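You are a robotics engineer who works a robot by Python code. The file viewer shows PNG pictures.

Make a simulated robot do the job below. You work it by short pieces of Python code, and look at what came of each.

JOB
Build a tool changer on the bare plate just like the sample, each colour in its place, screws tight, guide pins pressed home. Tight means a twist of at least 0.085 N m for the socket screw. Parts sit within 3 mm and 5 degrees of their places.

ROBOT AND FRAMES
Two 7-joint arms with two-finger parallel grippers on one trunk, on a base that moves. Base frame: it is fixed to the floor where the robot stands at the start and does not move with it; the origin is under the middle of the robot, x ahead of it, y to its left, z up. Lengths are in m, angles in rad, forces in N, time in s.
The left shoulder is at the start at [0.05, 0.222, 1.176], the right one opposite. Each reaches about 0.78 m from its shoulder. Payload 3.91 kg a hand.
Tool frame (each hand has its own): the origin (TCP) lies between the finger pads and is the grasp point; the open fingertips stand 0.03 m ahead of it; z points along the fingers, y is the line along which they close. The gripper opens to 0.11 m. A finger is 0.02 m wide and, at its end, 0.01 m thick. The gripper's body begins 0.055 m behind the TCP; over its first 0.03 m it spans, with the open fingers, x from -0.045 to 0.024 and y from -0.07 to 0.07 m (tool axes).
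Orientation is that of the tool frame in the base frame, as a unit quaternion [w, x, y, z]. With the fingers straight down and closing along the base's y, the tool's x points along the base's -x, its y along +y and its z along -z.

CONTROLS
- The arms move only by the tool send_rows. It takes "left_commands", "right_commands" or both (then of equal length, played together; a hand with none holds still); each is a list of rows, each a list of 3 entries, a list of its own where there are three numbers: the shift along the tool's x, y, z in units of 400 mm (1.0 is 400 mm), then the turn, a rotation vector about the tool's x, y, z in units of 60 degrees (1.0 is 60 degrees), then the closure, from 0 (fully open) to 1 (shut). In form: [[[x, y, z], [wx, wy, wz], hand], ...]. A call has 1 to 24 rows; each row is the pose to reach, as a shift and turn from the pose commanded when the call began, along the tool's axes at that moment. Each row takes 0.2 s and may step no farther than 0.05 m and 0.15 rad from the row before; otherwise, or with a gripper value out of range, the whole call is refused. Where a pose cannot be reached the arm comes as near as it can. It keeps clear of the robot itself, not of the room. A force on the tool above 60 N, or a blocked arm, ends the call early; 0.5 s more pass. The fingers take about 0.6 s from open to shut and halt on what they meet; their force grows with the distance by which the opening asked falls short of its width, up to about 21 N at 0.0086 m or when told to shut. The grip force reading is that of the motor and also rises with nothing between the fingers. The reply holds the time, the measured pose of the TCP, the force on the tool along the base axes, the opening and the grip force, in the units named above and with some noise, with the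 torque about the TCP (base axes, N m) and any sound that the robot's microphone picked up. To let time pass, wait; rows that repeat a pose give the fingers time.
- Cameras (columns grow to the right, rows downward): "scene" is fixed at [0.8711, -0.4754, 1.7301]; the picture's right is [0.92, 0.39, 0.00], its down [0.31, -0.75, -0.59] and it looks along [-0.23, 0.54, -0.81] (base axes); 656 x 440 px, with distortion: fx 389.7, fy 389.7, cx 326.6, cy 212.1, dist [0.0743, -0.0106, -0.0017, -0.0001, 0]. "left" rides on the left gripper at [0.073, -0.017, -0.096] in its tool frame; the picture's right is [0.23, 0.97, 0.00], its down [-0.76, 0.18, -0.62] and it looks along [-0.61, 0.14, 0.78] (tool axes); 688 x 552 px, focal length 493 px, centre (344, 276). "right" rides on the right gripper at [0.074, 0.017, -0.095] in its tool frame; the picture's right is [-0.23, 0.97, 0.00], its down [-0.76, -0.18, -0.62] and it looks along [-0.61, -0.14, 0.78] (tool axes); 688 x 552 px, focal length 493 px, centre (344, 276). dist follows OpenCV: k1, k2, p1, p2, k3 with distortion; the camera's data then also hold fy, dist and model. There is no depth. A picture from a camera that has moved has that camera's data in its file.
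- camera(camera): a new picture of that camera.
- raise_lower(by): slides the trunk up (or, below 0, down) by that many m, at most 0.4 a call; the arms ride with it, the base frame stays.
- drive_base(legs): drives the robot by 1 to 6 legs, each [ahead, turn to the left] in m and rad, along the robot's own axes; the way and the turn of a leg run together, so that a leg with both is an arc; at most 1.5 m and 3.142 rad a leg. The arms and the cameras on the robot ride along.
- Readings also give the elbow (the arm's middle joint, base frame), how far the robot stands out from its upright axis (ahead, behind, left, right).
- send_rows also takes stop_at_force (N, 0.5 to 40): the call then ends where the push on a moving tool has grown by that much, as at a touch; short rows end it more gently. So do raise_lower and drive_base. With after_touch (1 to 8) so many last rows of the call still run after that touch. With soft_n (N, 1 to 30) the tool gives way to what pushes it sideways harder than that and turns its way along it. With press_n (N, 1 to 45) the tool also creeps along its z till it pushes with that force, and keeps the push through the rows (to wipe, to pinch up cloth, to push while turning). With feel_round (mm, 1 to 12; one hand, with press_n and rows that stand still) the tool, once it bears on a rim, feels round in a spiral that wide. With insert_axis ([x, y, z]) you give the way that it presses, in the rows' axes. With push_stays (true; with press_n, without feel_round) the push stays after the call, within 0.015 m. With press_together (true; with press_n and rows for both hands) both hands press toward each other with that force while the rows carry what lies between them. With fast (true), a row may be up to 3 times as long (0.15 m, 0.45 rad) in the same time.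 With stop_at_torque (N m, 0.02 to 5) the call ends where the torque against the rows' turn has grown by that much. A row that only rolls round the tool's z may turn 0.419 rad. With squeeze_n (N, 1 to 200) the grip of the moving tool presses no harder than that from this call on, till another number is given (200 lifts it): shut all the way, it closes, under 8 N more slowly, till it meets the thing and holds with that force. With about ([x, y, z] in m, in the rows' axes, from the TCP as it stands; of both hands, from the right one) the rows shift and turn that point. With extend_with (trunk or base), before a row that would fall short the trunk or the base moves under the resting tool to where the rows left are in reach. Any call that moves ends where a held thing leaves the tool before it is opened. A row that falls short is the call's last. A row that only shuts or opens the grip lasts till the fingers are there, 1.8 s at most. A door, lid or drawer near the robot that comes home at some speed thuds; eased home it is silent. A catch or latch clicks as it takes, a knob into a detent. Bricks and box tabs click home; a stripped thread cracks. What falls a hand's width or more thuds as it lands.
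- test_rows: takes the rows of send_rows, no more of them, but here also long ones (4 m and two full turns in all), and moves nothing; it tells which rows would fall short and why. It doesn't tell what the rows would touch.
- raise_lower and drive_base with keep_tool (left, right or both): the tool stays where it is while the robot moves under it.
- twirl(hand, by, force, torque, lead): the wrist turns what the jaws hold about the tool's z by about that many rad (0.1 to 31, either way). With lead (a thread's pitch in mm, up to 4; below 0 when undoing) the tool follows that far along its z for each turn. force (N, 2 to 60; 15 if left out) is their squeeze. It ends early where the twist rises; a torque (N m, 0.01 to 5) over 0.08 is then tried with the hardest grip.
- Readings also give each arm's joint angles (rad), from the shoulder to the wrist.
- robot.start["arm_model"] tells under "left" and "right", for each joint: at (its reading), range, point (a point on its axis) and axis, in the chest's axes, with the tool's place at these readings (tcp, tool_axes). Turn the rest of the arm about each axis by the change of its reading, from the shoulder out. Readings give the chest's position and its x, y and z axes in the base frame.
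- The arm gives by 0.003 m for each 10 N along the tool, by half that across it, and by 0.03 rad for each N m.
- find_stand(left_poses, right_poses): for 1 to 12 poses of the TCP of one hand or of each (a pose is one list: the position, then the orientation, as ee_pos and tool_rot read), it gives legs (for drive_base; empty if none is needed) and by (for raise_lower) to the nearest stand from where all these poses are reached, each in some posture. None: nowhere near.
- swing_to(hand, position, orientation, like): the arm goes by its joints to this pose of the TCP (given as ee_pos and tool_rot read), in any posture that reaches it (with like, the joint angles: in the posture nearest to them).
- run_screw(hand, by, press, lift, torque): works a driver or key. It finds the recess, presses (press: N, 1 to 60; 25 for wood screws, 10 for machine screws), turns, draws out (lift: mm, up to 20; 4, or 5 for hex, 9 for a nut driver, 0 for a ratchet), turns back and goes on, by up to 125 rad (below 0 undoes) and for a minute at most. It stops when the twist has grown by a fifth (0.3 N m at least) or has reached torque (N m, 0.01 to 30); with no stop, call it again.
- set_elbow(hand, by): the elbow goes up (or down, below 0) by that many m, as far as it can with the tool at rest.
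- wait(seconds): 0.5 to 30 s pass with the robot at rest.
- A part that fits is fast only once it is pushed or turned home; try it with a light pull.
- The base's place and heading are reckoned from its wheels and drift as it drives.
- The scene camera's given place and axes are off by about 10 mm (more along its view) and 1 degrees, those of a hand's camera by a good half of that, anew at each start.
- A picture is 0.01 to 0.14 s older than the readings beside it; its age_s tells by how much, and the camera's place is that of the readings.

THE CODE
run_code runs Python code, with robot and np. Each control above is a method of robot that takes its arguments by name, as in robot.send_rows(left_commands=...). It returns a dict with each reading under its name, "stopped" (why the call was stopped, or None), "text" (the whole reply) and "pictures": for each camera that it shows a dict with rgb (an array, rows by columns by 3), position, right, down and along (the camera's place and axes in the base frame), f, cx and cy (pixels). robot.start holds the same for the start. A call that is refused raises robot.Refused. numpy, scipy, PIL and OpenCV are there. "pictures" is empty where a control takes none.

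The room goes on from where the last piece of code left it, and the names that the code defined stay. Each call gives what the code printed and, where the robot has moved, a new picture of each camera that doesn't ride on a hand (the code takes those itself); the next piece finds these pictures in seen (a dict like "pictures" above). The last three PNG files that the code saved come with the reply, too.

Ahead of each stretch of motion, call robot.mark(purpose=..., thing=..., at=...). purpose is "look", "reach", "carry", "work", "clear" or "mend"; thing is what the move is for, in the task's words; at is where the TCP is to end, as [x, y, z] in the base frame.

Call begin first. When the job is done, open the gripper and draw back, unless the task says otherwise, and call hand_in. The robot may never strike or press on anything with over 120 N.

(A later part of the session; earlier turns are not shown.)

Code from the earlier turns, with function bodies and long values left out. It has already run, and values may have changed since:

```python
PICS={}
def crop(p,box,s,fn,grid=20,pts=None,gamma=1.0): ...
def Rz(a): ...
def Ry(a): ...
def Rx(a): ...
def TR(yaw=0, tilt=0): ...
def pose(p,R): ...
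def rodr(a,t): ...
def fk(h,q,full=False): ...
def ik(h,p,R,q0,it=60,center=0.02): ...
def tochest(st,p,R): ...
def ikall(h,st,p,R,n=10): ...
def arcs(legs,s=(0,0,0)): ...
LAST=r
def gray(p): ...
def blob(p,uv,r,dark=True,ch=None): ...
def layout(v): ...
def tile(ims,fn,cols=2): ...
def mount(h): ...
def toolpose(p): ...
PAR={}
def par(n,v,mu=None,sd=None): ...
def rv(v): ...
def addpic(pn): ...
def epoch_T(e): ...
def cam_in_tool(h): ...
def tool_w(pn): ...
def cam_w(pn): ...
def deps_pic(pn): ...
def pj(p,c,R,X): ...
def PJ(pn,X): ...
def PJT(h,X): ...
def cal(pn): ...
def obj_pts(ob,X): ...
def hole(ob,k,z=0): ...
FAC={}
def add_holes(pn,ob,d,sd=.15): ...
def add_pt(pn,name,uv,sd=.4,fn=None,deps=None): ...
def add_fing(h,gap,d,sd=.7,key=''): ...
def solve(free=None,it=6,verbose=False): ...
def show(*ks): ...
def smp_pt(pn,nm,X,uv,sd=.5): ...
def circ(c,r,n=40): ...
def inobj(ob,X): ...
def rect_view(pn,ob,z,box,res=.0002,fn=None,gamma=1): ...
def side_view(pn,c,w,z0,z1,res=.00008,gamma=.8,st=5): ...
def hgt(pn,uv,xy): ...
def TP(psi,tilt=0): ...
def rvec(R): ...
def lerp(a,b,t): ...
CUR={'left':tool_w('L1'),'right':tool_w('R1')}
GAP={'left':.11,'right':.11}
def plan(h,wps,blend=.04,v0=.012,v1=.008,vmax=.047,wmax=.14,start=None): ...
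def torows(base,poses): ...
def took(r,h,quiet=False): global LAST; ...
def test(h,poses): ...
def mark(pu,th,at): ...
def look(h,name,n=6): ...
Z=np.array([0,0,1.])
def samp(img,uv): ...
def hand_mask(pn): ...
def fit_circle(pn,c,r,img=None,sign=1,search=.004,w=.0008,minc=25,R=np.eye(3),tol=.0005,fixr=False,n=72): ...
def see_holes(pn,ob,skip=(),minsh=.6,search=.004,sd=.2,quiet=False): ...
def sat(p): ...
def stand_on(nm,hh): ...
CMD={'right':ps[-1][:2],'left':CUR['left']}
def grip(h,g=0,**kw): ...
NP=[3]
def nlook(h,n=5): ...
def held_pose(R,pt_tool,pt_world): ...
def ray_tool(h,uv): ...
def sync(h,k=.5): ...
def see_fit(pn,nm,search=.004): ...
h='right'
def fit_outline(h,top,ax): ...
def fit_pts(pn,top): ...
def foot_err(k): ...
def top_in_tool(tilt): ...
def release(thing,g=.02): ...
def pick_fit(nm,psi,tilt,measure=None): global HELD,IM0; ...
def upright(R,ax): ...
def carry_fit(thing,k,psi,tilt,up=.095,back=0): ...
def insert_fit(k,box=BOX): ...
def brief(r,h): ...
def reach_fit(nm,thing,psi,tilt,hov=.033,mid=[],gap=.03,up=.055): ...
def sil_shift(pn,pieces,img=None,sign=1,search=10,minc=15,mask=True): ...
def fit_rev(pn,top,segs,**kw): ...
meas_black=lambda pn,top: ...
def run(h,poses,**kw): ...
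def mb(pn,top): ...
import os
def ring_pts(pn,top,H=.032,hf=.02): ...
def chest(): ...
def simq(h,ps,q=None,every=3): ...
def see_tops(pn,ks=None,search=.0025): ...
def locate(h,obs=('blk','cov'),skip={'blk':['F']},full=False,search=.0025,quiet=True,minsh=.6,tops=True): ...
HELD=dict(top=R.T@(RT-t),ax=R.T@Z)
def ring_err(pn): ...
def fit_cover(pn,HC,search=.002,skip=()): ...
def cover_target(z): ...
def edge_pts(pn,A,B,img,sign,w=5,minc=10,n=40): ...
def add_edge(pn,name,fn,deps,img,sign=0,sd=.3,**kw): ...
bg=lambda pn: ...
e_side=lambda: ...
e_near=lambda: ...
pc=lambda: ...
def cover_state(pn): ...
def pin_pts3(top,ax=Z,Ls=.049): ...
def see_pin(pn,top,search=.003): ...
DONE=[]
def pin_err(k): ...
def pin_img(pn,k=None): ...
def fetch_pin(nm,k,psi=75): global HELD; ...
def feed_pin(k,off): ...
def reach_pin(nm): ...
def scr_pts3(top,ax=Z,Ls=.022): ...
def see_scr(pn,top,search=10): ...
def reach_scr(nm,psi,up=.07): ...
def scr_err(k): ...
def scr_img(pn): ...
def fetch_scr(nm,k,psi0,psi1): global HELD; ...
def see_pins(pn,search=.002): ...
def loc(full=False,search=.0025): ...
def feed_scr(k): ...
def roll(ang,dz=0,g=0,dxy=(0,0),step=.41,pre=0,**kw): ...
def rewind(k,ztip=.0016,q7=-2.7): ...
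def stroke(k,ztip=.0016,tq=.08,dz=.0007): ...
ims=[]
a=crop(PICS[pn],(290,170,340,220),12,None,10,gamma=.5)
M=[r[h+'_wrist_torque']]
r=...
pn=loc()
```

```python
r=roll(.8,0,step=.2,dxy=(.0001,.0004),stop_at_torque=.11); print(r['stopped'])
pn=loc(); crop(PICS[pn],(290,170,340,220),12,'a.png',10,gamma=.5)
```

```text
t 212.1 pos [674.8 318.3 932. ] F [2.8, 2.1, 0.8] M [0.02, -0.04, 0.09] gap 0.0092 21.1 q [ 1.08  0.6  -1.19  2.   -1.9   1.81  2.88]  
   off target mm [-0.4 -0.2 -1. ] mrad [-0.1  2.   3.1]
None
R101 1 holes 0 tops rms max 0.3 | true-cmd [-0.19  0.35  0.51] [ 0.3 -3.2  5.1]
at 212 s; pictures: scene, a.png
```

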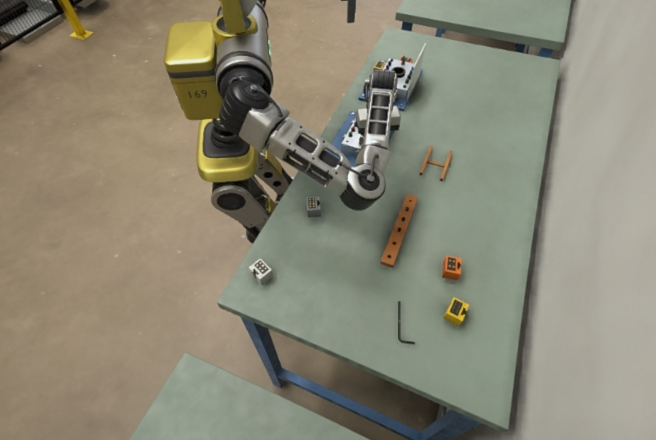

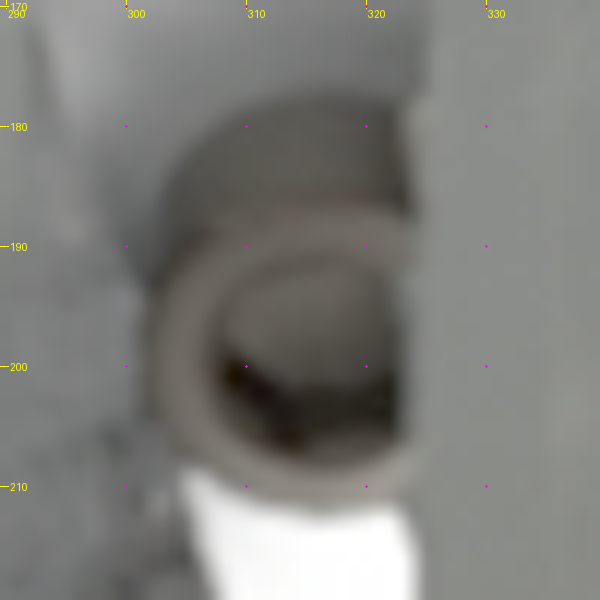

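```python
def psi_of(R): return np.degrees(np.arctan2(R[1,0],R[0,0]))
def plan_try(wps,**kw):
    ps=plan(h,wps,wmax=.28,**kw)
    assert 'every row' in test(h,ps)['text']
    try: return run(h,ps)
    except robot.Refused as ex:
        print('refused:',ex); return run(h,plan(h,wps,**kw))
def leave_scr():
    sync(h,.5); t,R=CUR[h]; mark('clear','socket screw',t+Z*.06); run(h,[(t,R,.0127)]); CUR[h]=CMD[h]
def reach_scr(nm,psi,up=.075):
    t,R0_=CUR[h]; R=TP(psi); g=PAR[nm]+Z*.025
    p0=psi_of(R0_); p0+=360*np.round((110-np.degrees(LAST[h+'_joint angles'][6])-p0)/360)
    mark('reach','socket screw',g)
    plan_try([(t+Z*up,R0_,GAP[h]),((t+Z*up+g+Z*.11)/2,TP((p0+psi)/2),.02),(g+Z*.11,R,.026),(g+Z*.022,None,.026)],blend=.03)
    pn=nlook(h); c,e,sh=see_scr(pn,PAR[nm]); print(1000*(c-PAR[nm]),e,sh); assert sh>.6
    add_pt(pn,nm,PJ(pn,c)[0],.2); solve([nm,'n_'+pn]); CUR[h]=tool_w(pn); return pn
LS=.018
leave_scr(); pn=reach_scr('sc2',160)
pn=fetch_scr('sc2','Sf+',160,258); crop(PICS[pn],(0,0,688,400),1.3,'b.png',0)
```

```text
t 212.7 pos [674.1 317.3 932.6] F [0.1, 0.8, 0.0] M [0.01, -0.02, 0.02] gap 0.0127 0.1 q [ 1.08  0.6  -1.19  2.   -1.9   1.81  2.88]  ['right_mean force: [0.82, 0.33, 0.06]']
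   off target mm [-0.7 -1.1  0.4] mrad [-3.9  1.8 -0.9]
20 rows: every row is in reach
refused: row 4 steps farther than a row can; nothing moved
t 216.5 pos [ 754.   241.  1008.8] F [0.7, 0.0, -0.1] M [0.0, -0.03, 0.0] gap 0.0188 0.0 q [ 1.4   0.93 -1.28  1.98 -1.6   1.76  0.63]  
t 220.4 pos [825.9 168.5 922.3] F [-0.1, 0.2, 0.1] M [-0.03, -0.01, 0.01] gap 0.0248 0.0 q [ 1.23  1.11 -1.34  1.8  -1.73  1.53 -1.58]  
   off target mm [ 1.5 -1.4  1.5] mrad [0.7 3.9 1.3]
[0.7924 0.055  0.    ] 0.06469219297438071 0.8571428571428571
t 221.6 pos [824.2 168.9 897. ] F [-0.6, 0.1, 0.5] M [-0.01, 0.0, -0.01] gap 0.0169 0.1 q [ 1.21  1.1  -1.4   1.78 -1.76  1.46 -1.58]  
   off target mm [-0.2 -1.  -0.6] mrad [-1.3  4.3  1.3]
[ 0.3401 -0.0809  0.    ] 0.7160502479235179 0.4090909090909091
Traceback (most recent call last):
  File "code78", line 20, in <module>
    pn=fetch_scr('sc2','Sf+',160,258); crop(PICS[pn],(0,0,688,400),1.3,'b.png',0)
  File "code69", line 14, in fetch_scr
    pn=nlook(h); c,rr,sh=see_scr(pn,PAR[nm],8); print(1000*(c-PAR[nm]),rr,sh); assert sh>.5
                                                                                      ^^^^^
AssertionError
at 222 s; pictures: scene
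```

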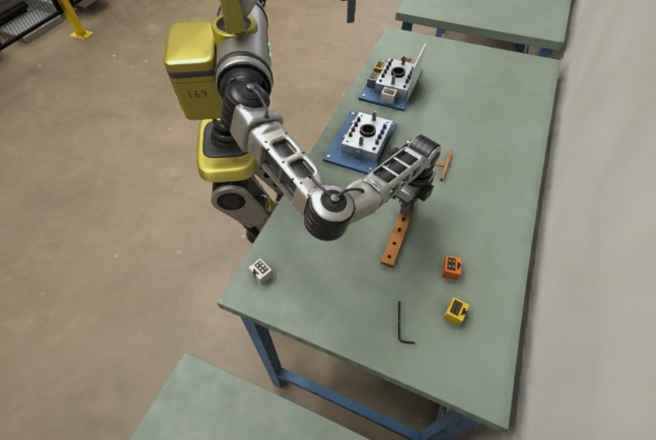

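```python
pn='R%d'%NP[0]; c,rr,sh=see_scr(pn,PAR['sc2'],8); t,R=tool_w(pn); print(1000*R.T@(c-t))
crop(PICS[pn],(270,150,370,235),8,'a.png',10,gamma=.6,pts=PJ(pn,scr_pts3(c,Ls=.01)))
```

```text
[-0.7954  0.0659 23.4927]
at 222 s; pictures: a.png
```

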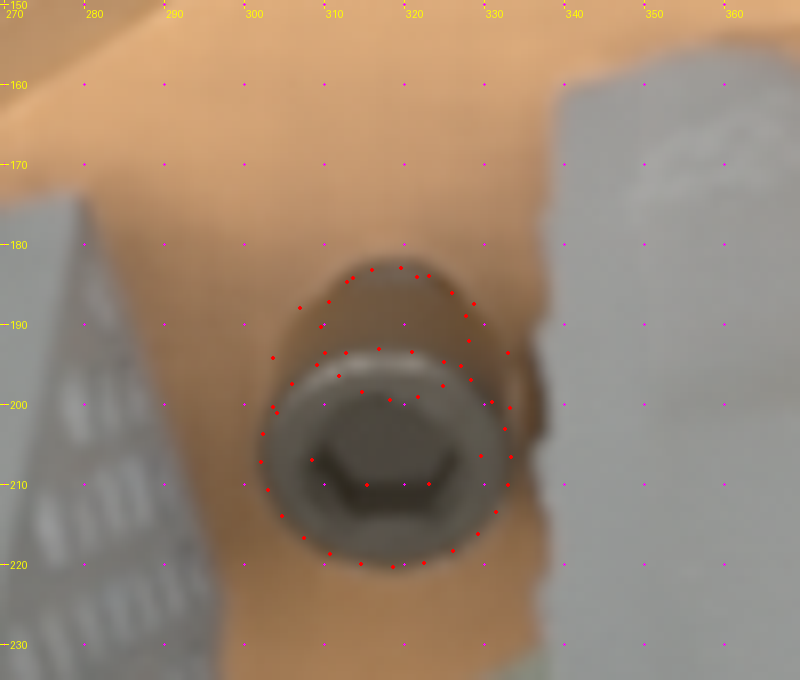

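```python
SCR=[[(0,.0046),(.005,.0047)],[(.005,.003),(.0095,.003)]]
def down_scr(nm,psi0):
    sync(h,.7); R=TP(psi0); g=PAR[nm]+Z*.0245
    run(h,plan(h,[(g+Z*.012,R,.022),(g,None,.019)],blend=.005))
def take_scr(nm,k,psi1):
    global HELD
    pn=nlook(h); c,rr,sh=see_scr(pn,PAR[nm],8); print(1000*(c-PAR[nm]),rr,sh); assert sh>.35
    add_pt(pn,nm,PJ(pn,c)[0],.2); solve([nm,'n_'+pn]); t,R=tool_w(pn); x=R.T@(PAR[nm]-t); print('in tool',1000*x); assert np.abs(x[:2]).max()<.0025
    CUR[h]=(t,R); d=R@(x-[0,0,.0245])
    if np.linalg.norm(d)>.0005: run(h,[(t+d,R,.016),(t+d,R,0)]); x=np.array([0,0,.0245])
    else: grip(h)
    HELD=dict(top=x*[1,0,1],ax=(R.T@Z)*[1,0,1]); a=scr_img(nlook(h))
    CUR[h]=CMD[h]; t,R1=CUR[h]
    R=TP(psi1); tgt=held_pose(R,HELD['top'],hole('blk',k,.006+LS+.012))
    ps=plan(h,[(t+Z*.115,None),(tgt+Z*.045,R),(tgt,R)],blend=[.045,.02],v0=.004,vmax=.04)
    assert 'every row' in test(h,ps)['text']; mark('carry','socket screw',tgt-Z*.021); run(h,ps)
    pn=loc(); scr_err(k); tile([a,scr_img(pn)],'a.png'); return pn
pn=take_scr('sc2','Sf+',258); crop(PICS[pn],(0,0,688,400),1.3,'b.png',0)
```

```text
[ 0.3171 -0.0402  0.    ] 1.1021820333194183 0.5108695652173914
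in tool [-0.6884  0.1161 23.3766]
t 222.3 pos [824.2 170.2 898.7] F [0.2, 0.8, -0.2] M [0.0, -0.01, 0.0] gap 0.0089 20.8 q [ 1.21  1.1  -1.4   1.78 -1.76  1.46 -1.58]  
   off target mm [-0.3  0.3  0.4] mrad [-0.6  1.1 -0.5]
21 rows: every row is in reach
t 227.0 pos [675.3 441.9 954.9] F [-1.0, -0.5, 0.2] M [-0.01, -0.02, -0.02] gap 0.0089 21.3 q [ 1.41  0.24 -1.46  1.54 -1.73  1.64 -2.68]  
   off target mm [ 0.8 -0.2 -0.9] mrad [0.  0.  1.2]
R106 1 holes 3 tops rms max 2.8 | true-cmd [ 0.22  0.62 -1.04] [0.4 0.6 1.1]
tip-hole [ 0.21  0.69 10.96] lean [ 0.  -3.2] top over cover 28.93
at 227 s; pictures: scene, a.png, b.png
```

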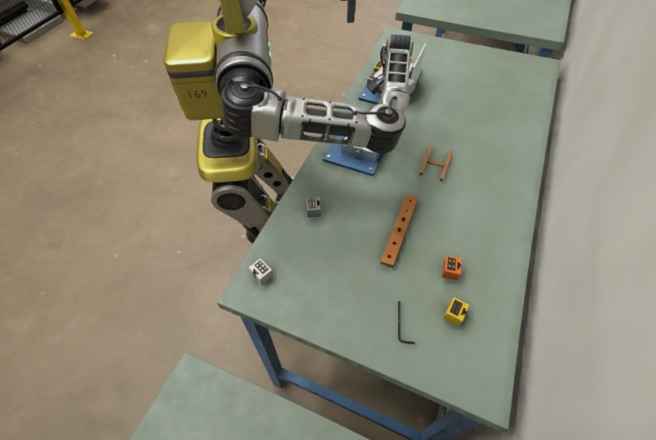

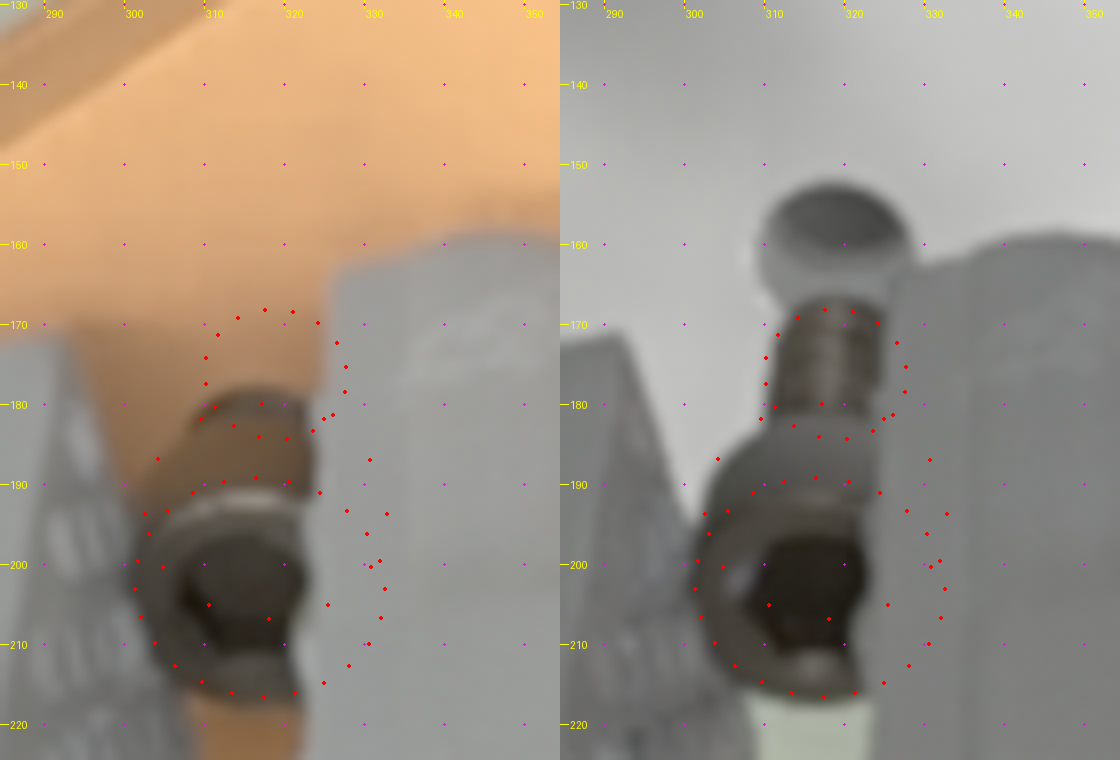

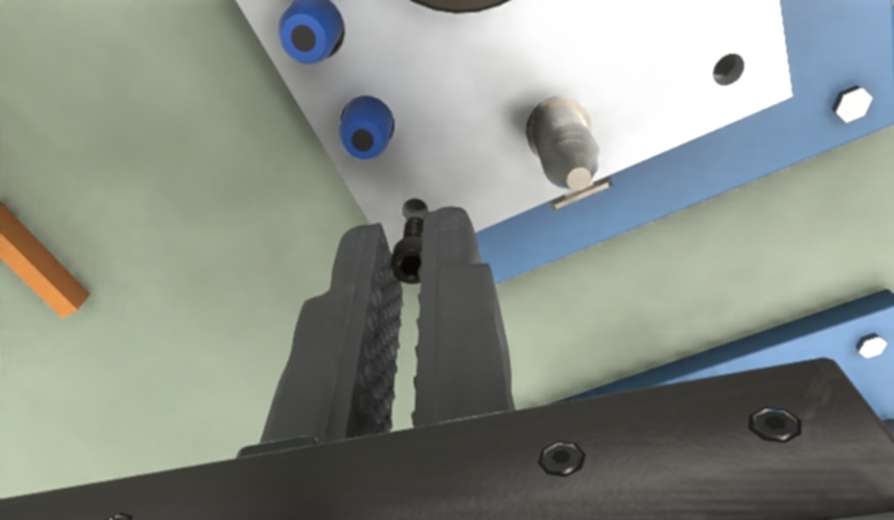

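```python
solve(verbose=1.5); show('cov2','zpin','oFf2','oFf3'); CUR[h]=tool_w(pn)
HELD['top'][2]=.0242; LS=.0195
def feed_scr(k):
    off=(hole('cov2',k)-hole('blk',k))*[.4,.4,0]
    sync(h,.7); R=upright(CUR[h][1],np.array([0,0,-1.]))
    run(h,plan(h,[(held_pose(R,HELD['top']-LS*HELD['ax'],hole('blk',k,.006+.002))+off,R)],v0=.008,v1=.004))
    DONE.append(k); pn=loc(); e=scr_err(k); t,R=CUR[h]
    c=t-e+off-[.0002,.0002,0]; r=run(h,[(c+Z*z,R,0) for z in(.001,-.002,-.006,-.010,-.0125)],stop_at_force=3.5)
    pn=loc(); e=scr_err(k); return e
def stroke(k,ztip=.002,tq=.08,dz=.0006):
    t,R=CUR[h]; d=hole('blk',k,.006+ztip)-(t+R[:,2]*.03)
    run(h,[(t+d,R,0)]); CUR[h]=(t+d,R)
    r=roll(2.85-LAST[h+'_joint angles'][6],dz,stop_at_torque=tq); CUR[h]=CMD[h]; return r
import io,contextlib
def run_down(k):
    mark('work','socket screw',CUR[h][0]-Z*.002)
    r=roll(2.85-LAST[h+'_joint angles'][6],.0007,pre=.0006,stop_at_torque=.08); CUR[h]=CMD[h]; ims=[]
    for i in range(6):
        if r['stopped']: break
        with contextlib.redirect_stdout(io.StringIO()) as f: pn=rewind(k,.002,-2.85)
        rr=LAST; t,R=CUR[h]; print(' back: F',rr[h+'_ft_force'],rr['stopped'] or '','tips-hole',(1000*(t+R[:,2]*.03-hole('blk',k,.006))).round(2))
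        assert not rr['stopped']
        ims.append(crop(PICS[pn],(290,170,345,225),6,None,10,gamma=.5,pts=PJ(pn,circ(hole('blk',k,.0113),.0047,24))))
        with contextlib.redirect_stdout(io.StringIO()) as f: r=stroke(k)
        brief(r,h)
    pn=loc(); ims.append(crop(PICS[pn],(290,170,345,225),6,None,10,gamma=.5,pts=PJ(pn,circ(hole('blk',k,.0113),.0047,24)))); tile(ims,'a.png',4); return r
e=feed_scr('Sf+'); assert e[2]<-.0095
r=run_down('Sf+')
```

```text
{('R97', 'cov2'): 1.7, ('R97', 'topFn1'): 2.2}
cov2 [633.47 380.13 901.25   6.7 ] +- [0.08 0.08 0.25 0.73]
zpin [37.28] +- [0.18]
oFf2 [ 0.34 -0.48 20.29] +- [0.08 0.09 0.12]
oFf3 [-0.07 -0.44 20.26] +- [0.08 0.1  0.12]
t 227.9 pos [674.6 442.2 945.4] F [-0.5, 0.7, -0.4] M [-0.01, 0.03, -0.01] gap 0.0089 21.3 q [ 1.4   0.24 -1.47  1.54 -1.74  1.62 -2.68]  
   off target mm [-0.1  0.  -1.5] mrad [ 0.  -0.   0.7]
R107 1 holes 3 tops rms max 0.7 | true-cmd [-0.19  0.16  0.04] [ 0.3  0.2 -0.3]
tip-hole [-0.01  0.28  2.04] lean [-0.3 -3.1] top over cover 21.53
t 229.1 pos [673.7 442.4 934. ] F [-1.5, 0.5, 2.4] M [0.04, 0.07, 0.01] gap 0.009 20.9 q [ 1.38  0.24 -1.49  1.53 -1.76  1.6  -2.68]  
   off target mm [-0.9  0.4  1.6] mrad [1.2 1.  1. ]
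R108 1 holes 3 tops rms max 1.6 | true-cmd [-0.16  0.12  1.32] [ 2.2  1.2 -0.1]
tip-hole [ -0.01  -0.06 -11.23] lean [ 0.6 -4.9] top over cover 8.26
t 232.3 pos [673.6 442.3 933.1] F [-0.4, 2.5, 2.9] M [0.09, -0.03, 0.02] gap 0.0089 21.0 q [ 1.15  0.18 -1.19  1.53 -2.02  1.83  2.78]  
   off target mm [-1.   0.4  0.7] mrad [-1.4 -3.9  1.2]
 back: F [-0.3, -0.6, -0.3]  tips-hole [-0.67 -0.86  2.02]
t 240.3 pos [674.2 442.8 932.9] F [-2.8, -0.6, 0.4] M [-0.05, 0.1, -0.02] gap 0.0085 21.2 q [ 1.16  0.19 -1.22  1.53 -1.99  1.8   2.78]  
 back: F [1.0, 1.2, 0.4]  tips-hole [-0.19 -0.92  1.37]
t 248.0 pos [675.2 441.7 932. ] F [0.4, -2.1, 0.2] M [-0.08, -0.02, 0.04] gap 0.0087 21.1 q [ 1.18  0.19 -1.23  1.52 -1.97  1.8   2.78]  
 back: F [0.7, 0.0, 0.0]  tips-hole [-0.53  0.02  1.8 ]
t 256.0 pos [676.  441.9 932.4] F [-1.6, 1.2, -0.4] M [0.01, 0.01, 0.04] gap 0.0089 20.8 q [ 1.18  0.2  -1.24  1.53 -1.96  1.78  2.78]  
 back: F [-0.2, 1.1, 0.0]  tips-hole [ 0.25 -0.63  1.69]
t 262.9 pos [673.9 442.3 933.7] F [0.0, -0.2, -0.6] M [0.01, -0.01, -0.01] gap 0.0092 20.6 q [ 1.33  0.24 -1.43  1.54 -1.82  1.64  0.55] stopped in row 10 (right hand): the torque grew by the amount asked; the commanded pose is now the measured on 
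R113 1 holes 0 tops rms max 0.2 | true-cmd [ 0.84  0.05 -0.55] [-0.7 -0.2 -1. ]
at 263 s; pictures: scene, a.png
```

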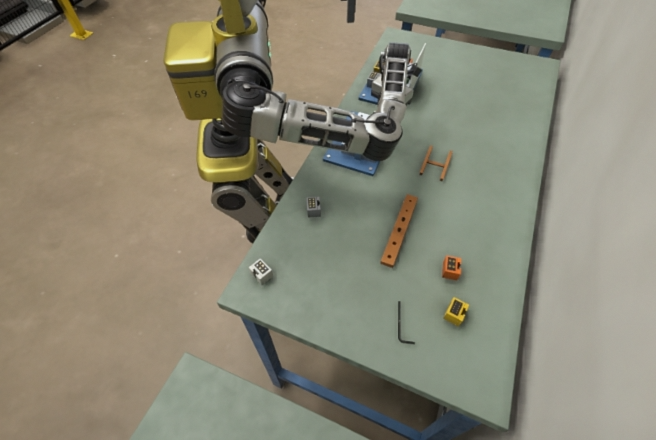

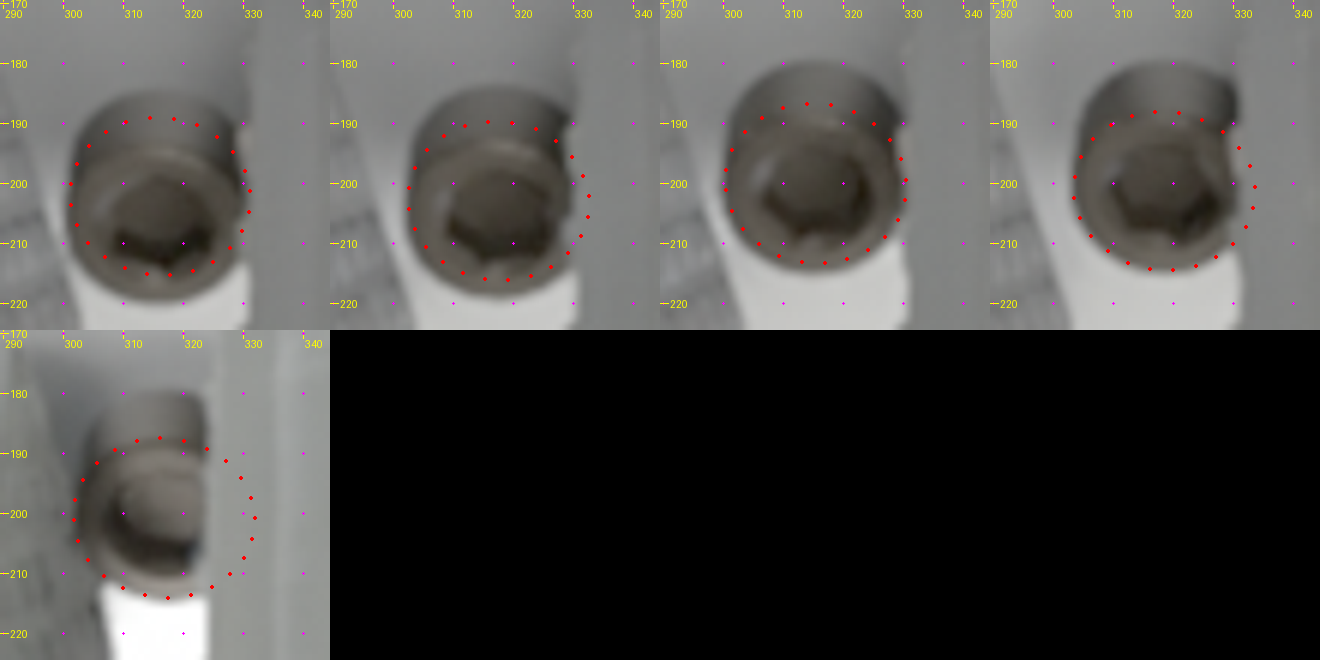

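```python
def plan_try(wps,**kw):
    ps=plan(h,wps,**kw); assert 'every row' in test(h,ps)['text']; return run(h,ps)
leave_scr(); pn=reach_scr('sc3',160); down_scr('sc3',160)
pn=take_scr('sc3','Sn+',276)
```

```text
t 263.6 pos [674.  442.2 933.7] F [0.4, 1.1, 0.3] M [0.03, 0.0, 0.01] gap 0.013 0.0 q [ 1.33  0.24 -1.43  1.54 -1.82  1.64  0.55]  ['right_mean force: [0.02, -0.01, 0.27]']
   off target mm [-0.3 -0.1  0.3] mrad [0.4 0.1 0.5]
17 rows: every row is in reach
t 267.5 pos [824.4 134.  921.3] F [-0.1, 0.1, 0.2] M [-0.02, 0.02, 0.02] gap 0.0253 0.1 q [ 1.2   1.22 -1.34  1.85 -1.72  1.49 -1.64]  
   off target mm [-0.4  0.3  0.5] mrad [-1.3  4.3  1.3]
[0.6929 0.4017 0.    ] 0.5253993819767606 1.0
t 268.4 pos [823.2 134.  897.9] F [-0.4, 0.4, 0.4] M [0.02, -0.01, 0.02] gap 0.0202 0.0 q [ 1.15  1.2  -1.35  1.82 -1.75  1.44 -1.64]  
   off target mm [-1.6  0.2 -0.5] mrad [-1.3  4.3  1.3]
[-0.9814  0.2981  0.    ] 0.8150462224247095 0.6043956043956044
in tool [-0.764   0.6131 24.6705]
t 269.1 pos [825.3 131.2 898.2] F [-0.4, 0.1, -0.7] M [0.02, -0.04, 0.0] gap 0.0087 21.2 q [ 1.15  1.2  -1.35  1.82 -1.75  1.44 -1.64]  
   off target mm [ 0.4 -2.6 -0.2] mrad [  0.6  -1.7 -10.4]
23 rows: every row is in reach
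t 274.1 pos [590.2 442.  957.5] F [0.0, -0.2, -0.8] M [0.02, 0.0, -0.03] gap 0.0087 21.3 q [ 1.41  0.15 -1.49  1.72 -1.72  1.66 -2.72]  
   off target mm [-0.4  0.4  0.3] mrad [ 1.5 -1.3 -1.5]
R117 1 holes 1 tops rms max 0.2 | true-cmd [ 0.75  0.87 -0.49] [ 1.1 -1.4 -1.9]
tip-hole [ 0.8   0.98 11.51] lean [-1.1 -4.4] top over cover 30.99
at 274 s; pictures: scene, a.png
```

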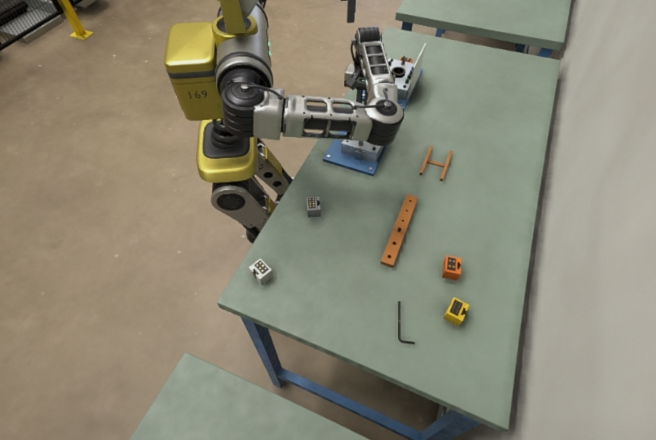

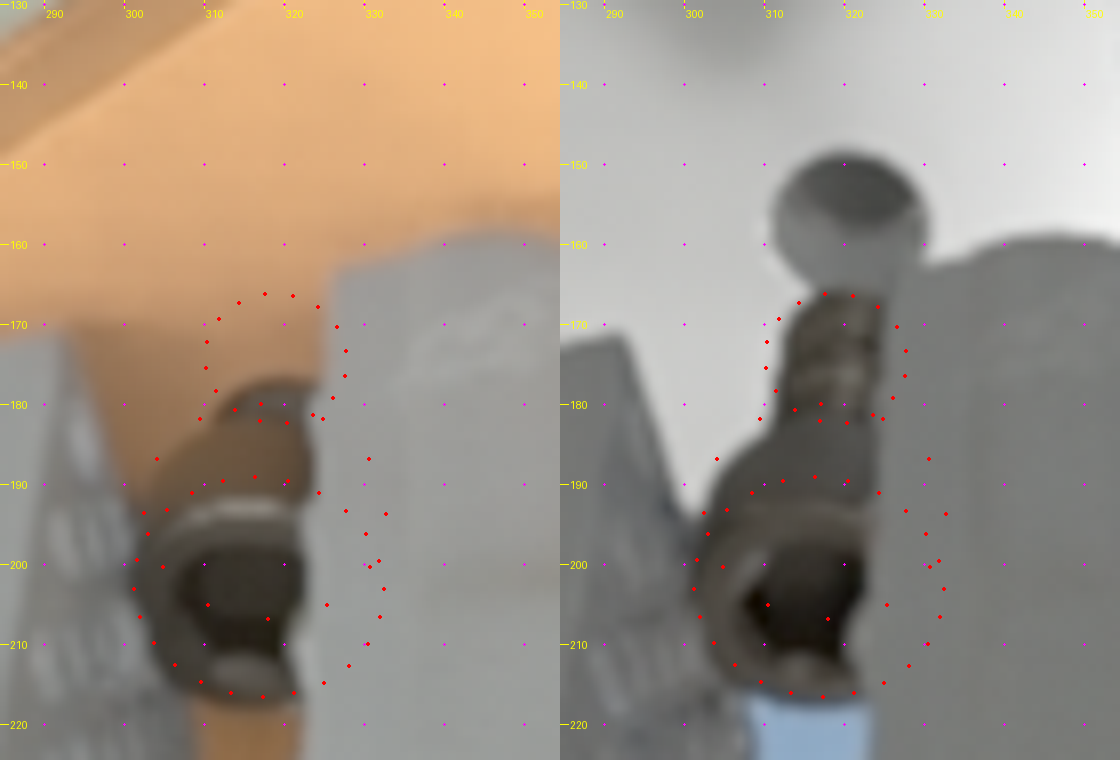

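```python
HELD['top']=np.array([-.0003,0,.0242]); v=np.array([-.0006,-.0004,-.0195]); HELD['ax']=v/np.linalg.norm(v)
e=feed_scr('Sn+'); scr_img('R%d'%NP[0]).save('b.png'); assert e[2]<-.0095
r=run_down('Sn+')
```

```text
t 274.8 pos [591.4 440.8 946.4] F [0.0, 0.4, 0.0] M [0.0, 0.03, -0.02] gap 0.0087 20.5 q [ 1.39  0.15 -1.5   1.71 -1.74  1.64 -2.73]  
   off target mm [ 0.3 -1.2 -0.5] mrad [-1.3 -1.5 -0.2]
R118 0 holes 3 tops rms max 1.7 | true-cmd [ 0.83 -0.21 -0.64] [-1.4 -2.5 -0.2]
tip-hole [ 1.13 -0.17  1.36] lean [14.8 34.1] top over cover 20.83
t 276.1 pos [590.6 442.5 934.2] F [-1.7, -0.9, 0.8] M [-0.01, 0.05, -0.03] gap 0.0087 21.1 q [ 1.37  0.15 -1.52  1.71 -1.76  1.62 -2.73]  
   off target mm [-0.2  0.6  1.8] mrad [0.1 1.  0.1]
R119 0 holes 1 tops rms max 0.2 | true-cmd [ 0.58 -0.39  1.08] [-0.8 -1.6  0.3]
tip-hole [ -0.33  -0.23 -10.78] lean [15.6 33.5] top over cover 8.69
t 279.3 pos [589.4 440.6 933.8] F [-2.8, -2.0, 5.3] M [-0.04, 0.09, 0.02] gap 0.0086 21.2 q [ 1.2   0.13 -1.35  1.7  -1.92  1.78  2.81]  
   off target mm [-1.1 -1.1  1. ] mrad [-2.9  3.1 -8.9]
 back: F [0.4, -0.1, 0.1]  tips-hole [ 0.93 -0.87  1.53]
t 287.4 pos [590.4 442.2 933.6] F [1.1, -2.3, -0.3] M [-0.03, -0.03, 0.01] gap 0.0088 20.9 q [ 1.21  0.13 -1.37  1.7  -1.91  1.76  2.8 ]  
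 back: F [-0.1, 0.0, 0.4]  tips-hole [ 0.85 -0.85  1.09]
t 295.2 pos [591.2 442.5 932.5] F [-0.6, -2.2, 0.6] M [-0.05, 0.0, 0.03] gap 0.0089 21.3 q [ 1.23  0.13 -1.39  1.7  -1.89  1.74  2.81]  
 back: F [1.1, -0.3, -0.2]  tips-hole [0.59 0.21 0.53]
t 303.1 pos [590.8 442.  931.8] F [-1.4, 3.5, 0.4] M [0.0, 0.06, 0.01] gap 0.0089 20.9 q [ 1.22  0.14 -1.38  1.71 -1.9   1.74  2.8 ]  
 back: F [0.6, -0.5, 0.7]  tips-hole [ 0.3  -0.35  0.83]
t 310.8 pos [591.1 442.2 933.7] F [0.1, 1.7, 0.0] M [0.0, 0.04, -0.03] gap 0.0086 21.1 q [ 1.39  0.15 -1.55  1.7  -1.74  1.58  0.57] stopped in row 10 (right hand): the torque grew by the amount asked; the commanded pose is now the measured on 
R124 0 holes 1 tops rms max 0.2 | true-cmd [-0.36 -0.26 -0.05] [-1.1 -0.  -0.4]
at 311 s; pictures: scene, b.png, a.png
```

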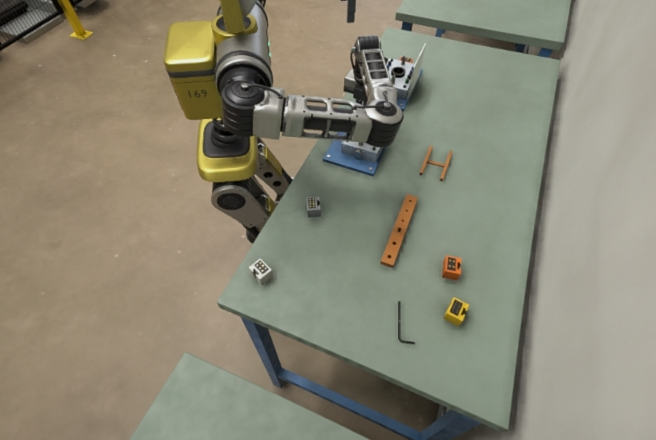

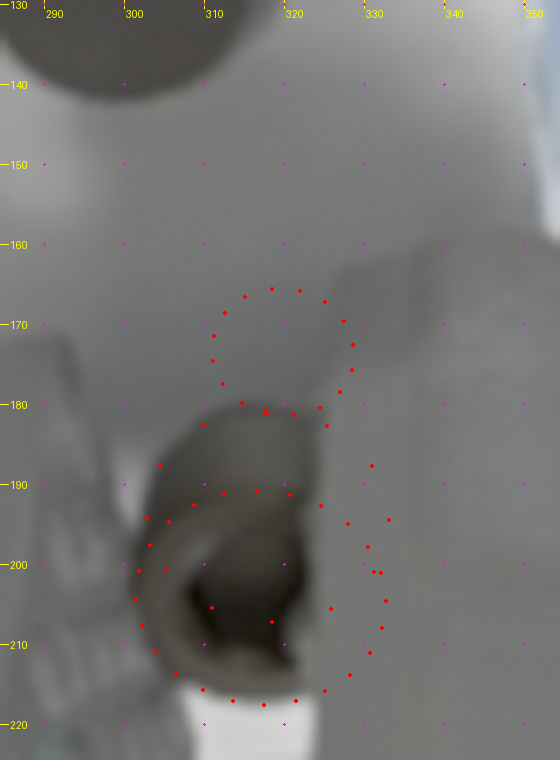

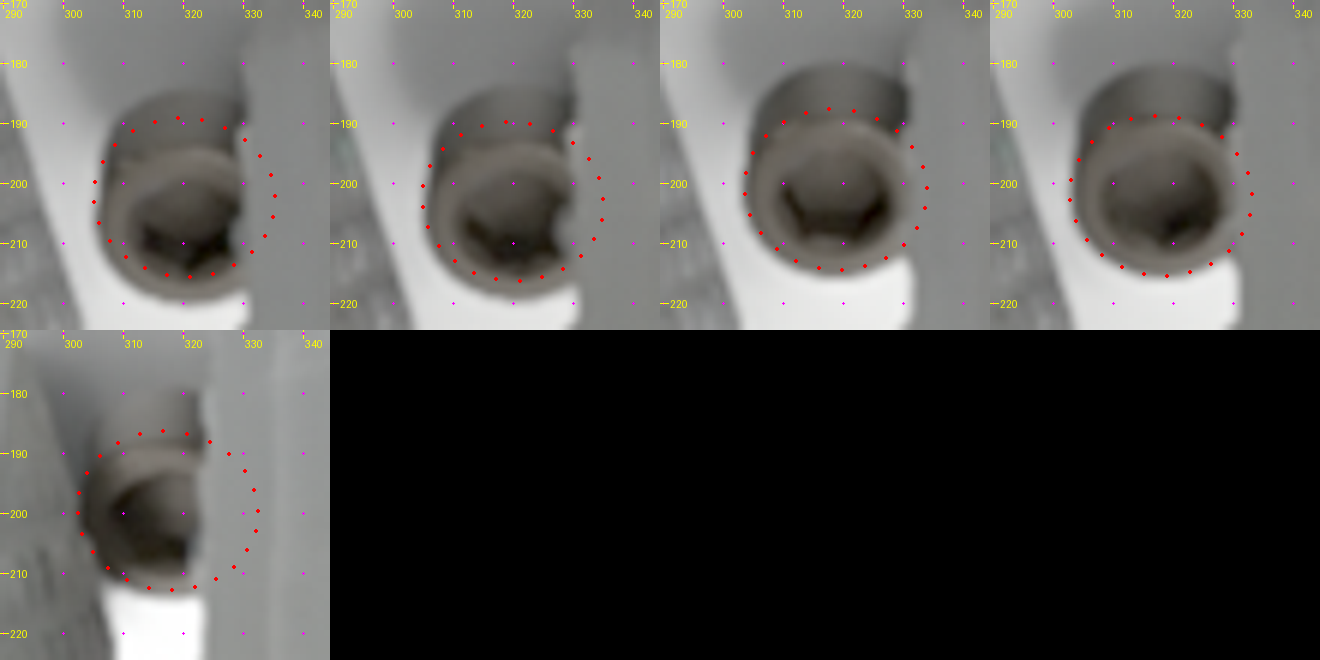

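```python
leave_scr(); pn=reach_scr('sc4',160); down_scr('sc4',160)
pn=take_scr('sc4','Sn-',281)
```

```text
t 311.8 pos [591.5 440.4 932.8] F [0.6, -1.2, -0.6] M [0.01, 0.02, -0.02] gap 0.0126 0.0 q [ 1.39  0.15 -1.55  1.71 -1.74  1.58  0.57]  ['right_mean force: [0.04, 0.0, 0.14]']
   off target mm [ 0.6 -1.7 -0.9] mrad [0.6 0.  0.2]
16 rows: every row is in reach
t 315.4 pos [821.7  96.4 921.1] F [0.1, -0.7, -0.3] M [-0.01, -0.02, -0.03] gap 0.0265 0.0 q [ 1.23  1.33 -1.39  1.88 -1.7   1.45 -1.7 ]  
   off target mm [-2.9 -1.6  0.3] mrad [-6.6 -2.9 -6.9]
[ 0.5279 -0.0019  0.    ] 0.5101854134508529 0.9452054794520548
t 316.5 pos [825.7  97.  898.6] F [0.2, 0.3, 0.3] M [0.0, 0.0, 0.04] gap 0.0203 0.0 q [ 1.25  1.31 -1.49  1.85 -1.71  1.37 -1.7 ]  
   off target mm [ 1.1 -1.   0.2] mrad [ 2.3  1.6 -4.9]
[ 0.609  -0.2831  0.    ] 0.7024471685073819 0.6555555555555556
in tool [ 0.4904  0.6953 24.3498]
t 317.4 pos [824.1  97.6 897.8] F [-1.1, 0.3, -0.4] M [-0.07, -0.02, 0.0] gap 0.0089 20.6 q [ 1.25  1.31 -1.49  1.85 -1.71  1.38 -1.71]  
   off target mm [-0.6 -0.4 -0.6] mrad [ 1.2 -2.2  7.9]
24 rows: every row is in reach
t 322.6 pos [590.8 316.6 957.2] F [0.6, -0.1, -0.6] M [0.0, -0.02, 0.03] gap 0.009 20.8 q [ 1.37  0.53 -1.49  2.22 -1.73  1.66 -2.69]  
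   off target mm [-0.6 -1.  -0. ] mrad [ 2.1 -6.9 -5. ]
R128 0 holes 2 tops rms max 1.7 | true-cmd [-0.78 -1.37  0.03] [ 1.7 -6.7 -3.2]
tip-hole [-0.49 -1.26 12.03] lean [-6.3 -3.7] top over cover 31.51
at 323 s; pictures: scene, a.png
```

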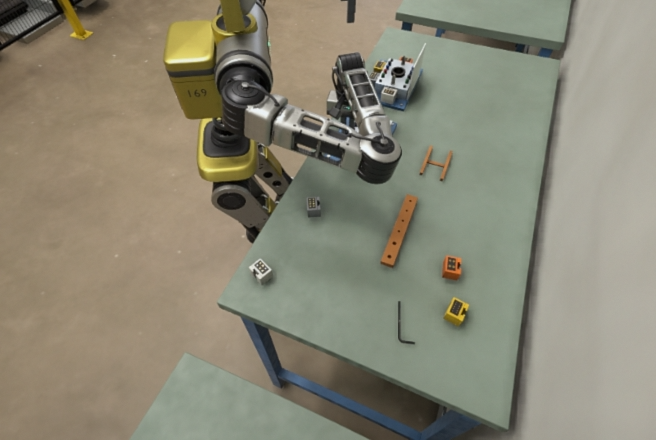

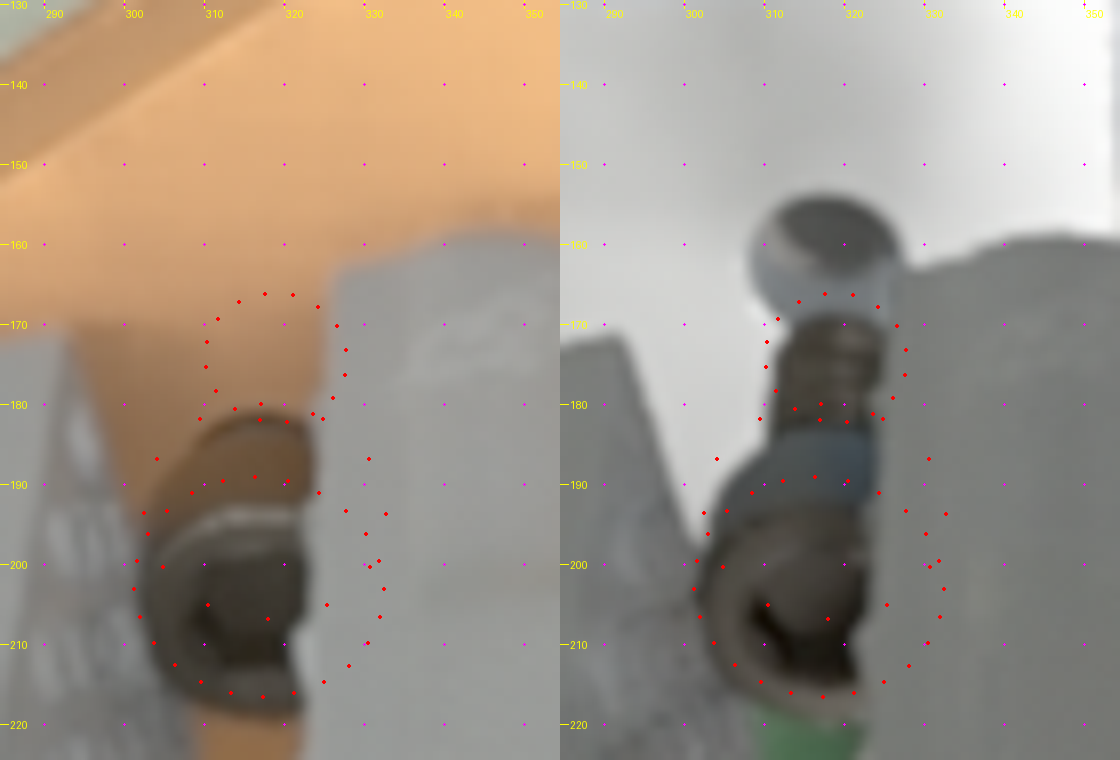

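```python
HELD['top']=np.array([-.00065,0,.024]); HELD['ax']=np.array([0,0,-1.])
e=feed_scr('Sn-'); scr_img('R%d'%NP[0]).save('b.png'); assert e[2]<-.0095
# roll about the screw rather than the tool axis on the first stroke
def roll(ang,dz=0,g=0,dxy=(0,0),step=.41,pre=0,**kw):
    global ECC
    t,R=CUR[h]; n=int(np.ceil(abs(ang)/step)); ax=R[:,2]; ps=[]
    for i in range(1,n+1):
        Ri=R@rv([0,0,ang*i/n]); ps.append((t+np.array([*dxy,0])*min(1,i/3)+ax*(pre*min(1,i/2)+dz*i/n)+(R-Ri)@ECC,Ri,g))
    ECC=np.zeros(3); return run(h,ps,**kw)
ECC=np.array([-.0005,0,0])
r=run_down('Sn-'); os.remove('b.png')
```

```text
t 323.5 pos [593.7 317.  947.6] F [0.1, 0.2, 0.1] M [-0.03, -0.01, -0.01] gap 0.009 20.9 q [ 1.35  0.53 -1.51  2.2  -1.75  1.64 -2.7 ]  
   off target mm [ 2.  -0.1  0.9] mrad [-0.3  2.8  1.6]
R129 0 holes 1 tops rms max 0.1 | true-cmd [1.03 0.15 0.8 ] [-0.3  1.8  0.8]
tip-hole [1.14 0.24 2.8 ] lean [1.8 0.3] top over cover 22.28
t 325.1 pos [590.7 316.3 934.6] F [-0.1, 0.2, 0.6] M [0.0, -0.03, 0.01] gap 0.009 21.2 q [ 1.33  0.53 -1.53  2.2  -1.79  1.62 -2.71] stopped in row 5 (right hand): the force on the tool changed by as much as was asked; the commanded pose now l 
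   off target mm [-0.9 -0.6  2.4] mrad [0.1 1.  0.8]
R130 0 holes 1 tops rms max 0.2 | true-cmd [ 0.71 -0.63  0.79] [-0.6  0.8  0.9]
tip-hole [-0.25 -0.89 -9.34] lean [0.8 0.6] top over cover 10.14
Traceback (most recent call last):
  File "code85", line 3, in <module>
    e=feed_scr('Sn-'); scr_img('R%d'%NP[0]).save('b.png'); assert e[2]<-.0095
                                                                  ^^^^^^^^^^^
AssertionError
at 325 s; pictures: scene, b.png
```

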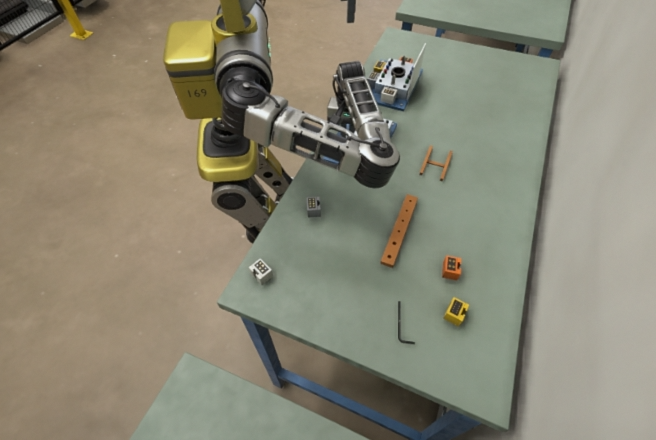

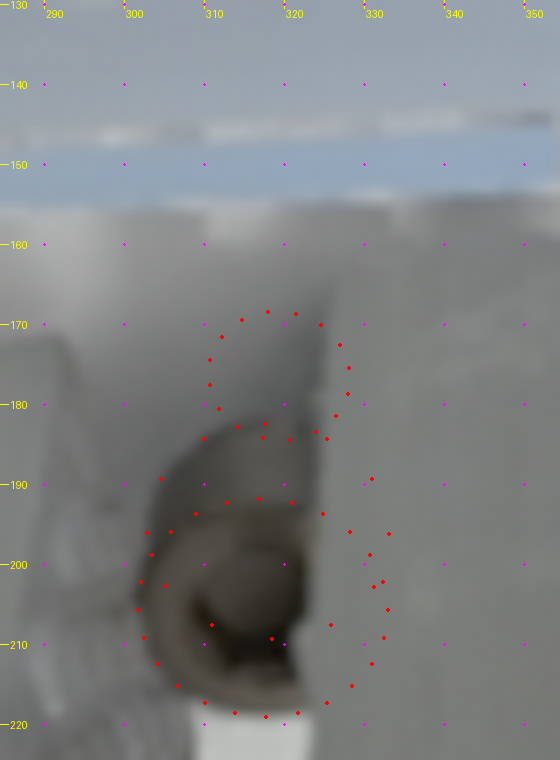

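```python
def roll(ang,dz=0,g=0,dxy=(0,0),step=.41,pre=0,**kw):
    global ECC
    t,R=CUR[h]; n=int(np.ceil(abs(ang)/step)); ax=R[:,2]; ps=[]
    for i in range(1,n+1):
        Ri=R@rv([0,0,ang*i/n]); ps.append((t+np.array([*dxy,0])*min(1,i/3)+ax*(pre*min(1,i/2)+dz*i/n)+(R-Ri)@ECC,Ri,g))
    ECC=np.zeros(3); return run(h,ps,**kw)
ECC=np.array([-.0005,0,0])
CE={'-':((-.052,-.075),(.052,-.075)),'+':((-.052,.075),(.052,.075)),'n':((-.055,-.072),(-.055,.072)),'f':((.055,-.072),(.055,.072))}
def see_plate(pn):
    n=0; c=inobj('blk',cam_w(pn)[0])
    if c[1]>-.112: n+=add_edge(pn,'ps',e_side,['blk','plate'],bg(pn),sd=.5)
    if c[0]>-.092: n+=add_edge(pn,'pn',lambda:obj_pts('blk',[[PAR['plate'][0],y,PAR['plate'][2]] for y in(-.11,.10)]),['blk','plate'],bg(pn),sd=.5)
    return n
def loc(full=False,search=.0025):
    pn=nlook(h,4); k=len(see_holes(pn,'cov2',['F','C']+DONE,search=search,quiet=True)); k2=see_tops(pn,search=search)+see_pins(pn,search)
    solve(['n_'+pn],it=3); k3=see_plate(pn)
    solve(None if full else ['n_'+pn],it=4); CUR[h]=tool_w(pn)
    print(pn,k,'holes',k2,'tops',k3,'edges rms max',max([0]+[round(float(np.sqrt(np.mean(f()**2))),1) for kk,(f,d) in FAC.items() if kk[0]==pn]),'| true-cmd',(1000*(CUR[h][0]-CMD[h][0])).round(2),(1000*rvec(CUR[h][1]@CMD[h][1].T)).round(1))
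    return pn
print(see_plate('R130')); solve(['n_R130']); CUR[h]=tool_w('R130'); scr_err('Sn-')
r=run_down('Sn-')
```

```text
1
tip-hole [-0.03 -0.65 -9.64] lean [0.6 0.7] top over cover 9.85
t 328.3 pos [591.5 316.9 934.4] F [0.3, 0.2, -1.2] M [0.06, 0.0, 0.0] gap 0.0089 21.5 q [ 1.16  0.51 -1.37  2.19 -1.87  1.77  2.81]  
   off target mm [-0.3  0.4  0.6] mrad [-1.8 -1.8  2.5]
 back: F [-0.1, 1.2, -0.4]  tips-hole [ 0.44 -0.87  2.36]
t 336.0 pos [591.1 317.5 931.9] F [-0.7, -5.0, 0.5] M [-0.1, -0.01, 0.0] gap 0.0085 20.7 q [ 1.16  0.51 -1.37  2.19 -1.86  1.77  2.79]  
 back: F [-0.3, 0.5, -0.6]  tips-hole [0.09 0.03 3.09]
t 344.1 pos [590.2 317.1 932.4] F [0.6, 0.2, 3.6] M [0.0, 0.03, 0.0] gap 0.0089 21.5 q [ 1.15  0.51 -1.36  2.2  -1.87  1.78  2.79]  
 back: F [-0.3, 0.9, 0.4]  tips-hole [ 0.86 -0.15  2.84]
t 352.0 pos [590.9 317.9 933.6] F [1.3, -2.9, 2.9] M [-0.08, -0.01, 0.02] gap 0.009 21.0 q [ 1.15  0.5  -1.36  2.19 -1.87  1.78  2.79]  
 back: F [-0.4, -0.1, -0.6]  tips-hole [ 0.54 -0.27  3.04]
t 358.9 pos [591.4 316.9 933.4] F [-0.1, -0.3, -0.9] M [-0.04, -0.06, -0.01] gap 0.0088 21.1 q [ 1.31  0.52 -1.51  2.19 -1.8   1.64  0.56] stopped in row 10 (right hand): the torque grew by the amount asked; the commanded pose is now the measured on 
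R135 0 holes 4 tops 2 edges rms max 7.2 | true-cmd [ 0.14  1.36 -0.1 ] [ 1.7 -1.6  0.3]
at 359 s; pictures: scene, a.png
```

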